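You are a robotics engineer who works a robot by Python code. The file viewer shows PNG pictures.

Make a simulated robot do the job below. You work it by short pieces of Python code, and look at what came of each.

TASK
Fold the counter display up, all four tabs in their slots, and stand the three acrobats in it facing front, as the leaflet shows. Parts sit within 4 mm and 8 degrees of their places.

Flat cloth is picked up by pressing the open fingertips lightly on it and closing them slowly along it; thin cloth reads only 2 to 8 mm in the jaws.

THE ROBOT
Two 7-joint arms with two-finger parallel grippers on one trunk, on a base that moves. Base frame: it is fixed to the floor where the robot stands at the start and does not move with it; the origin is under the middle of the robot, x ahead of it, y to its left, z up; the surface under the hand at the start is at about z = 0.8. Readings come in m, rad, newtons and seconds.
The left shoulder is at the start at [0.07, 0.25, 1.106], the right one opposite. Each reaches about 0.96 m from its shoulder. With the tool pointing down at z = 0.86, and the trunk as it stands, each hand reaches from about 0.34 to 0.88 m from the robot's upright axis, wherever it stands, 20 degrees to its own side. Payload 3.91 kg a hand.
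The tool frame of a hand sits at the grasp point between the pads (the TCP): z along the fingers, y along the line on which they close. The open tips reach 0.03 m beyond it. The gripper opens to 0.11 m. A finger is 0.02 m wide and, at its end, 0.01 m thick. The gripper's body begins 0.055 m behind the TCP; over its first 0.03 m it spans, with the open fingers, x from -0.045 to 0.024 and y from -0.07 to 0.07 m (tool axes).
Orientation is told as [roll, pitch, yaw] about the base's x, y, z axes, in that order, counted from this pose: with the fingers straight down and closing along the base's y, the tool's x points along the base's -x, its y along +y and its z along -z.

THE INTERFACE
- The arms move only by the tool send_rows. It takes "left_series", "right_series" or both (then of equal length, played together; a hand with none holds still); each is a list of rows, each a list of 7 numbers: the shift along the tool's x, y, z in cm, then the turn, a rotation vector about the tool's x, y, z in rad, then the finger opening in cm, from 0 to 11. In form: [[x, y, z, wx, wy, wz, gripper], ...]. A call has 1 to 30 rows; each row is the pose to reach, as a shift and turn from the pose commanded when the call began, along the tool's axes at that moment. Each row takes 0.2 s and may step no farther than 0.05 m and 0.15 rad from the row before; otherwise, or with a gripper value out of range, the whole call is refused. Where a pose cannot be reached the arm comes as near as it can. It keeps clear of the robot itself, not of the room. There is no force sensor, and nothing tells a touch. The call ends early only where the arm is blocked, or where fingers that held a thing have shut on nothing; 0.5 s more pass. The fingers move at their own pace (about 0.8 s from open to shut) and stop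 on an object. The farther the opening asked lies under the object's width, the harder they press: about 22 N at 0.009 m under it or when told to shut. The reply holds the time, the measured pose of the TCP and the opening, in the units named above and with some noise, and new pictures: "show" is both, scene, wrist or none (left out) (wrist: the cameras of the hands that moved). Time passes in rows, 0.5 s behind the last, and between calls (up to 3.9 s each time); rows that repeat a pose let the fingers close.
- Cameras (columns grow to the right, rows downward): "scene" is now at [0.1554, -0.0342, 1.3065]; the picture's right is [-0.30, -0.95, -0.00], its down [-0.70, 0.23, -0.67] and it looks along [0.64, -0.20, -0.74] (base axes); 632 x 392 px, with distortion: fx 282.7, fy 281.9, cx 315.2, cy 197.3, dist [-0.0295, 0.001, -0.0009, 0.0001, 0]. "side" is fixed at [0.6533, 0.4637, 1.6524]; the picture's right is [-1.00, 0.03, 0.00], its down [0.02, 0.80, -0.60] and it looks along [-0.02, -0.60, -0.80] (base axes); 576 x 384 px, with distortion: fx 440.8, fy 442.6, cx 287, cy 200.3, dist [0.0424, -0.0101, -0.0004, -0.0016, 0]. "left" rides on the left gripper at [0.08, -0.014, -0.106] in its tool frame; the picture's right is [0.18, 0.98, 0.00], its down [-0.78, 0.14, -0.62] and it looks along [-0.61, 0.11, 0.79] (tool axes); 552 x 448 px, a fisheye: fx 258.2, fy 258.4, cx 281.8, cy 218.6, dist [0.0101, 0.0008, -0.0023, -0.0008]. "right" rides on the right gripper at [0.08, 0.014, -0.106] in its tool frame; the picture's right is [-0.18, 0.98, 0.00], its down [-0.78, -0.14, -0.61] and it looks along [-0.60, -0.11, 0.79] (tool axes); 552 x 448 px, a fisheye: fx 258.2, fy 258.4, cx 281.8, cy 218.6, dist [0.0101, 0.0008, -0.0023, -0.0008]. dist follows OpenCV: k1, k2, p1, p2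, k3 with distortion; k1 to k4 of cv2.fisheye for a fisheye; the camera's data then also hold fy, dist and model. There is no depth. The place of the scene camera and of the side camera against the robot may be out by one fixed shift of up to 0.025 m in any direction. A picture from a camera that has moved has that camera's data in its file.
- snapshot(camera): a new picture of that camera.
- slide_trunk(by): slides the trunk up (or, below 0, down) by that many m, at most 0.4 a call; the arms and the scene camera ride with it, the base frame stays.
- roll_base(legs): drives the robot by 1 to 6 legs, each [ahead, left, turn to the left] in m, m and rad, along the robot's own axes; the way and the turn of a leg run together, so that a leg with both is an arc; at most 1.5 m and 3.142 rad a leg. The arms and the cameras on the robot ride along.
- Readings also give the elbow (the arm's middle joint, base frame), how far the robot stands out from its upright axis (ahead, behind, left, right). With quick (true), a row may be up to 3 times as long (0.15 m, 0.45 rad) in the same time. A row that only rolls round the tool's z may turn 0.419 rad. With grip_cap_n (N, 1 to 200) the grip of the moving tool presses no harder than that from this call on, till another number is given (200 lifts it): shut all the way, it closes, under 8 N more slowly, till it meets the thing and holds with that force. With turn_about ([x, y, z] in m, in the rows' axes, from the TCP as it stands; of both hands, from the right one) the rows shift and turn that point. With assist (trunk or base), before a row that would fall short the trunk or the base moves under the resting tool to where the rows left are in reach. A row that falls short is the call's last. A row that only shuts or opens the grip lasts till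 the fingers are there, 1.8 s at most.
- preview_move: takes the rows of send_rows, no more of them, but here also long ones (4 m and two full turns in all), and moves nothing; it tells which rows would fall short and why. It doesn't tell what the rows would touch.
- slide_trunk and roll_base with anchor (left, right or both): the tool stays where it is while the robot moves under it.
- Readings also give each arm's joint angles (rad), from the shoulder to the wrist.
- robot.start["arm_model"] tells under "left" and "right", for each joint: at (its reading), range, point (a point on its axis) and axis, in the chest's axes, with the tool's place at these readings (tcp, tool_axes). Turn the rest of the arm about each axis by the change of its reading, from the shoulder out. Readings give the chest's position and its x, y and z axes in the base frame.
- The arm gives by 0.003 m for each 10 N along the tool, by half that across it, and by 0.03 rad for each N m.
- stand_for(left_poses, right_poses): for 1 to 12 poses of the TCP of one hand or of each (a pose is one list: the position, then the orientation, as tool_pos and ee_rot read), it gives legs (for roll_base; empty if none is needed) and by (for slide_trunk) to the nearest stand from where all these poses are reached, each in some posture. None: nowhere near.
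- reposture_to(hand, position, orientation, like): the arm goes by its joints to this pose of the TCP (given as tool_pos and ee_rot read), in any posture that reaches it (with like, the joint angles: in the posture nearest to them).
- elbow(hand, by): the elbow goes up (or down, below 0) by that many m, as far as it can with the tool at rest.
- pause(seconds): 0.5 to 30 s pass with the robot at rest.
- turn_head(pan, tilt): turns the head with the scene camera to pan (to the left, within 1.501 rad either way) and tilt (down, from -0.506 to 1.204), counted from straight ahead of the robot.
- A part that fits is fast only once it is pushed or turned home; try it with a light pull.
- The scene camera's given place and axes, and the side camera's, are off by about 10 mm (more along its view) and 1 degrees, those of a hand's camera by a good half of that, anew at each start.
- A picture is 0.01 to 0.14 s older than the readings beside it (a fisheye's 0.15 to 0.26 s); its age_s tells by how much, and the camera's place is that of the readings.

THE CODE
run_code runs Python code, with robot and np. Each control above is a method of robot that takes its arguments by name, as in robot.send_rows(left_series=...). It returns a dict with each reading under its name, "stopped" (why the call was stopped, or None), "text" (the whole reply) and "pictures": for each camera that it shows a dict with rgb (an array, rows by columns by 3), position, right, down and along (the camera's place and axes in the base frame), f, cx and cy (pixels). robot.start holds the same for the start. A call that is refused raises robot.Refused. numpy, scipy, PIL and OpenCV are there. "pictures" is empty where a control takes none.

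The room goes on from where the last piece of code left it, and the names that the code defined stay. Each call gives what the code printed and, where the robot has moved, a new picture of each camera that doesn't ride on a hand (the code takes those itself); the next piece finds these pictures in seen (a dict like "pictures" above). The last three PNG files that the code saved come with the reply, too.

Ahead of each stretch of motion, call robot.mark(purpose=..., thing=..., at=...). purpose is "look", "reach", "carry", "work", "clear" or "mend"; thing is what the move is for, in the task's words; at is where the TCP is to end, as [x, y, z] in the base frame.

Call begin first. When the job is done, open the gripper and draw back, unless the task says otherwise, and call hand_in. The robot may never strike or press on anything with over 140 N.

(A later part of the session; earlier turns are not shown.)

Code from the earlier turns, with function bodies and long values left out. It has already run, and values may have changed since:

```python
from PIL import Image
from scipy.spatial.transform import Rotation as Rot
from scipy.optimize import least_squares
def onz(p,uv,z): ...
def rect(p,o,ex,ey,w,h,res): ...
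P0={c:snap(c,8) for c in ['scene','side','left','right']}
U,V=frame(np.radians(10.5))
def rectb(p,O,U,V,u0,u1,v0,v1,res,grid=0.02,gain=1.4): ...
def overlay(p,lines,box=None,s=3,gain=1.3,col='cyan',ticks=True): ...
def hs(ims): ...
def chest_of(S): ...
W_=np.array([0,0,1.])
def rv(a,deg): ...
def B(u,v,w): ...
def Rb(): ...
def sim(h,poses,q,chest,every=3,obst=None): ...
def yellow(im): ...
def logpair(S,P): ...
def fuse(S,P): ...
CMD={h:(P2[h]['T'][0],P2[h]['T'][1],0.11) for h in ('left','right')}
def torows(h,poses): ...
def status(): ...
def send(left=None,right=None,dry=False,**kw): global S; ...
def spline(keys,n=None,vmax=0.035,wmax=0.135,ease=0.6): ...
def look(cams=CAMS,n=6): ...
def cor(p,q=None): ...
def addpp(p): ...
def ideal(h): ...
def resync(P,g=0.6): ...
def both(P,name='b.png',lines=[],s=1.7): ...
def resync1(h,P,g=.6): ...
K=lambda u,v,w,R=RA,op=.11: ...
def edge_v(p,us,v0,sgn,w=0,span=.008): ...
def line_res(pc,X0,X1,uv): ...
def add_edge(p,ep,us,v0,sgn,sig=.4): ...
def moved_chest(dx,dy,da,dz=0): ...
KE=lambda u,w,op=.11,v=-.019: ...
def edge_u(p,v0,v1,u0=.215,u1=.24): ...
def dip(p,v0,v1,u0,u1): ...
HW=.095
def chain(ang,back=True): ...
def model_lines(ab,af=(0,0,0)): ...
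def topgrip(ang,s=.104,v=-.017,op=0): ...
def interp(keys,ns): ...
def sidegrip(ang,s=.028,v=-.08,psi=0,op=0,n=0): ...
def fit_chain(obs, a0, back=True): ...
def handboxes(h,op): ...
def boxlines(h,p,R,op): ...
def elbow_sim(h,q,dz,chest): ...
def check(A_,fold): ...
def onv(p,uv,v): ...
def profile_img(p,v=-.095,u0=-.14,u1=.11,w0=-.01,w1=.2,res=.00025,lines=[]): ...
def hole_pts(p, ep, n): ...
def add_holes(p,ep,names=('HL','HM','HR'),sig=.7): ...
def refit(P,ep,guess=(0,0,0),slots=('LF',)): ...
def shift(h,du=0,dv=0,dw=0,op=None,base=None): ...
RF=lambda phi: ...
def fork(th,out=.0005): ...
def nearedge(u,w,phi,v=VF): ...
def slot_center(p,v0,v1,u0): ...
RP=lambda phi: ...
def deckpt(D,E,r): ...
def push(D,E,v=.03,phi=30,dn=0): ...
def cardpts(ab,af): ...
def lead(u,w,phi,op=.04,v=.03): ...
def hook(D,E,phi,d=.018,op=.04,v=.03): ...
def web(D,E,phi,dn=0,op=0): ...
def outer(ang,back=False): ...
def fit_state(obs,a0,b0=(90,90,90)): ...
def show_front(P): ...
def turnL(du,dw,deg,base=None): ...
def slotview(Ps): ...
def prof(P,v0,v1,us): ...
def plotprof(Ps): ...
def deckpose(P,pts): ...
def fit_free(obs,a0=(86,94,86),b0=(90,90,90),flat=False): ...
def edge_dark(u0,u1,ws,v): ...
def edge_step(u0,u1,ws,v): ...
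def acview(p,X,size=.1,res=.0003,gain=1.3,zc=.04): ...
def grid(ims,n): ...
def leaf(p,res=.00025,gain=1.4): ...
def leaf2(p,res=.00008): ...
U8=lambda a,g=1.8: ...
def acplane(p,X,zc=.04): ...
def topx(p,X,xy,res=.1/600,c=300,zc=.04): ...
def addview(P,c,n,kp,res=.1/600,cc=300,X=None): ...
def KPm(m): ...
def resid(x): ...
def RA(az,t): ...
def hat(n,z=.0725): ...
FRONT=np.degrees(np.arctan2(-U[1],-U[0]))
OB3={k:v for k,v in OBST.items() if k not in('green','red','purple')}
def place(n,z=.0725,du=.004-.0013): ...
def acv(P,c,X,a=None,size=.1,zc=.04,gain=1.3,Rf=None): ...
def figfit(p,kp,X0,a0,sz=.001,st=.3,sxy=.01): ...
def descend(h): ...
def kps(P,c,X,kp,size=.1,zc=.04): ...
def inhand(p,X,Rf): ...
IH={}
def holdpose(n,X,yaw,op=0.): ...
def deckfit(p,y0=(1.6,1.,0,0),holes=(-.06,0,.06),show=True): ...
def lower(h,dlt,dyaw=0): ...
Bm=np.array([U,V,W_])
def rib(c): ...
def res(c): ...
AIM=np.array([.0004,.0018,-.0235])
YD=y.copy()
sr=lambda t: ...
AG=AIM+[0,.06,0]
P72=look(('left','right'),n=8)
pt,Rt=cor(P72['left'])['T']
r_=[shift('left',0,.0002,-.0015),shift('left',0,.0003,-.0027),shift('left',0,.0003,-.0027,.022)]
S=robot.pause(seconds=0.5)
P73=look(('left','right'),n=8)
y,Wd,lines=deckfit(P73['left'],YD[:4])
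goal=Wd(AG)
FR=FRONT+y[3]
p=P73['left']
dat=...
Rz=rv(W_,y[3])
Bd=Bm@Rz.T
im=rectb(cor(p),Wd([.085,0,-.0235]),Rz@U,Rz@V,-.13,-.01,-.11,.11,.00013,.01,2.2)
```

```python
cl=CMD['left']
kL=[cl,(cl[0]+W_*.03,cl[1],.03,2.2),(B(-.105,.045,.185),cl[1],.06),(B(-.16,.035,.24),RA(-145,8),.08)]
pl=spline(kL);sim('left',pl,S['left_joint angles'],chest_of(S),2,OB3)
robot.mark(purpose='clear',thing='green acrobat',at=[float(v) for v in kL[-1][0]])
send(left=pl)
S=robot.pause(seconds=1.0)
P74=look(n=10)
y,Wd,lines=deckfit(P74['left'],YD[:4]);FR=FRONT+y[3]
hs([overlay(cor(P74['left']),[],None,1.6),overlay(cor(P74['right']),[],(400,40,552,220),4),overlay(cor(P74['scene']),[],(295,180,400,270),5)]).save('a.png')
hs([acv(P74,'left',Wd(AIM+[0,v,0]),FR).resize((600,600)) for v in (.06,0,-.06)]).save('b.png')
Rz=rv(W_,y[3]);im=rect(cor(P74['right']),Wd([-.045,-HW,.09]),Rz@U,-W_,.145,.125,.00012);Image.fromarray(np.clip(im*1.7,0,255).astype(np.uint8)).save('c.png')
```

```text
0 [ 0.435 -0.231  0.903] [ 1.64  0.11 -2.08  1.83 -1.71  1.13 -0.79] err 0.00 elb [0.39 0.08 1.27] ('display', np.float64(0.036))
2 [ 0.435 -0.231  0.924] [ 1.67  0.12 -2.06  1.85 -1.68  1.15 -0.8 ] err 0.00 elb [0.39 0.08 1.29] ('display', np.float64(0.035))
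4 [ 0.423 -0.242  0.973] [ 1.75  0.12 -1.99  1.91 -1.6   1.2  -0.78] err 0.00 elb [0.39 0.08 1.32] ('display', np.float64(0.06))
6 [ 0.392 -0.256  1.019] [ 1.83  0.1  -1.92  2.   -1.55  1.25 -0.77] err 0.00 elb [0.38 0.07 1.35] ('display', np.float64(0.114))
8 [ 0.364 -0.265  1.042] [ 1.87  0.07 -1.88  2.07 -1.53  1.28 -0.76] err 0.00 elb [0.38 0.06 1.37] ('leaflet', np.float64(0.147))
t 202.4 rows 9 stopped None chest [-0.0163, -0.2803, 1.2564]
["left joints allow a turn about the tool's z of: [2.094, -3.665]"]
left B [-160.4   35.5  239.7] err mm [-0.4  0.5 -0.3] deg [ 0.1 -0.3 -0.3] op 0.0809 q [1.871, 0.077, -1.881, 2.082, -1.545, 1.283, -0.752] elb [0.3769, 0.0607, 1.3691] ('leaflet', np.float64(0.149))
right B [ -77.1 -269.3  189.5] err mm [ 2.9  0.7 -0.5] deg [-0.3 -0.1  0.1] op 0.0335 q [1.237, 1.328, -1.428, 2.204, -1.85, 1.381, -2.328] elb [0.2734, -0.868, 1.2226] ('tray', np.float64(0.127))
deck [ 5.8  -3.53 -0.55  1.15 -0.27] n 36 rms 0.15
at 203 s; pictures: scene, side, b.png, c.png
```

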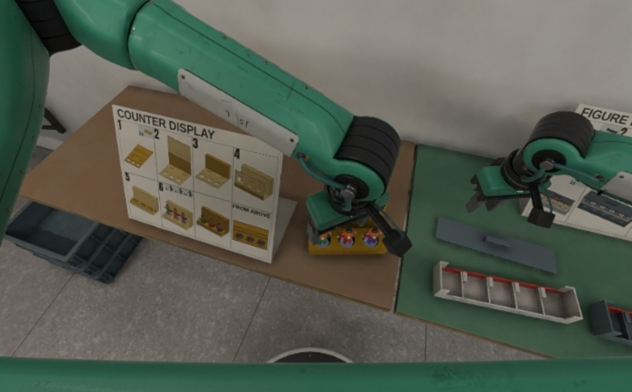

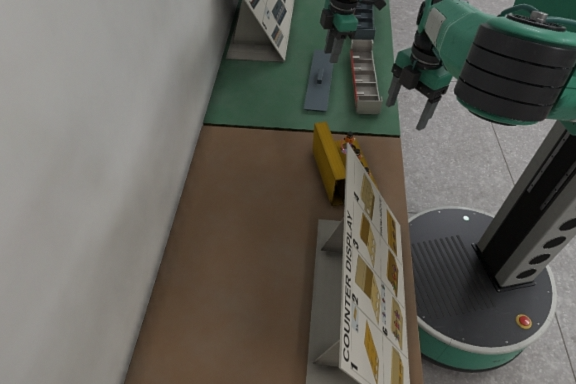

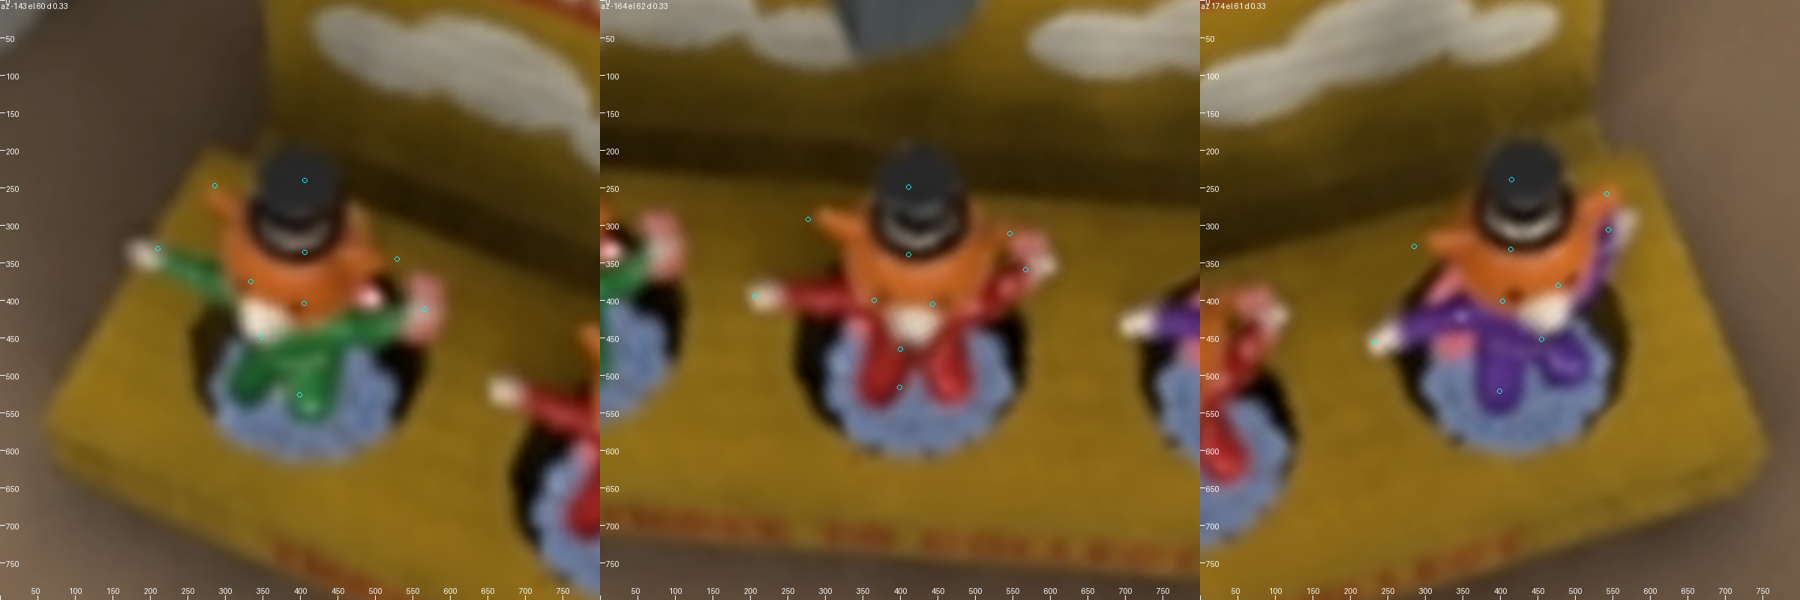

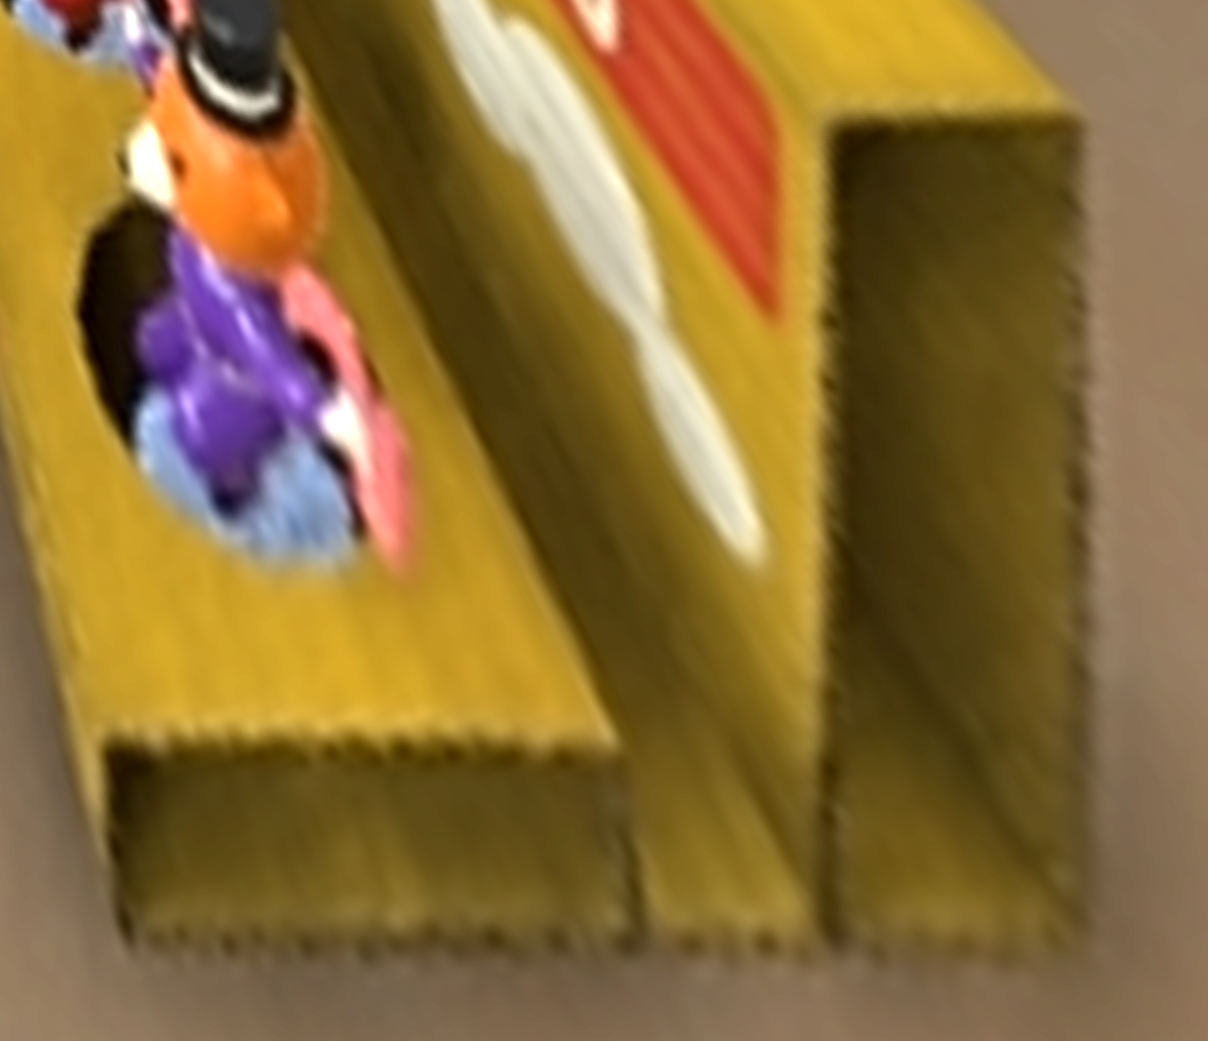

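```python
hs([overlay(cor(P0['side']),[],None,1.5),overlay(cor(P74['side']),[],None,1.5)]).save('a.png')
```

```text
at 203 s; pictures: a.png
```

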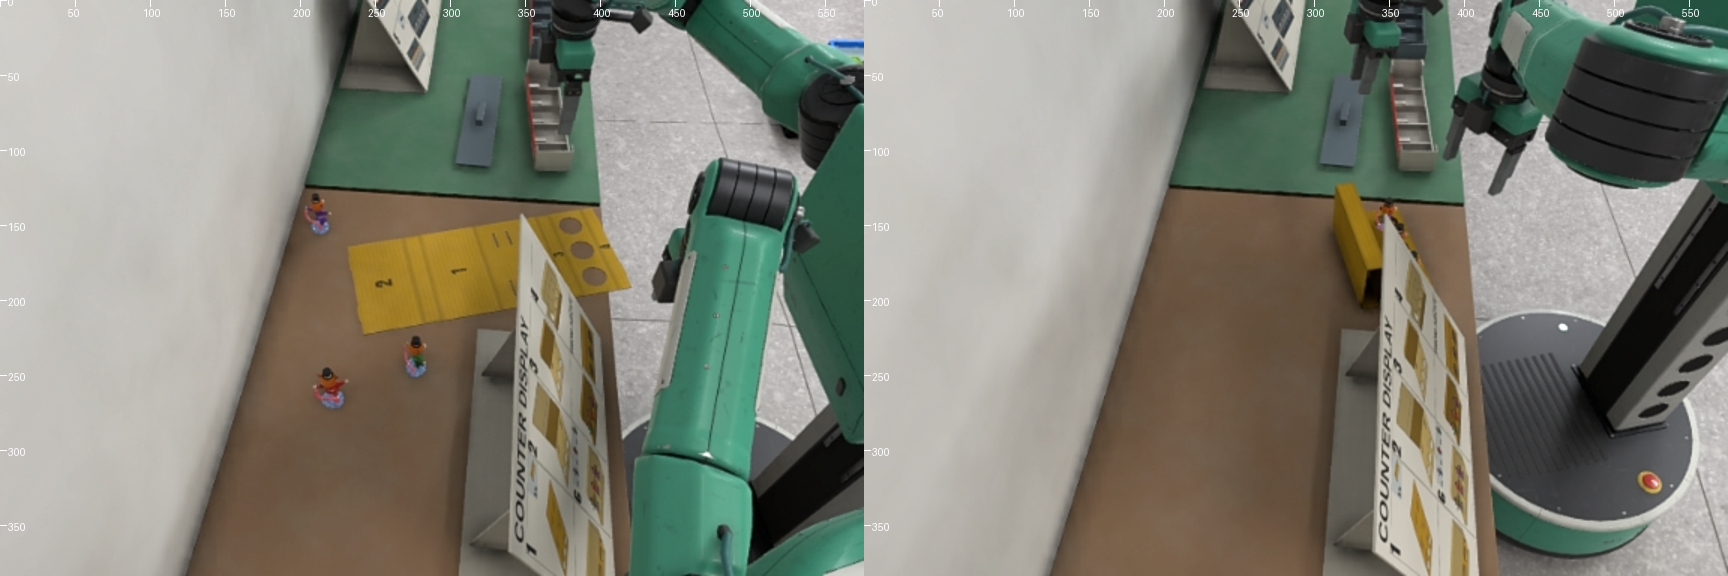

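Request:
hand_in()

```text
Handed in.
```

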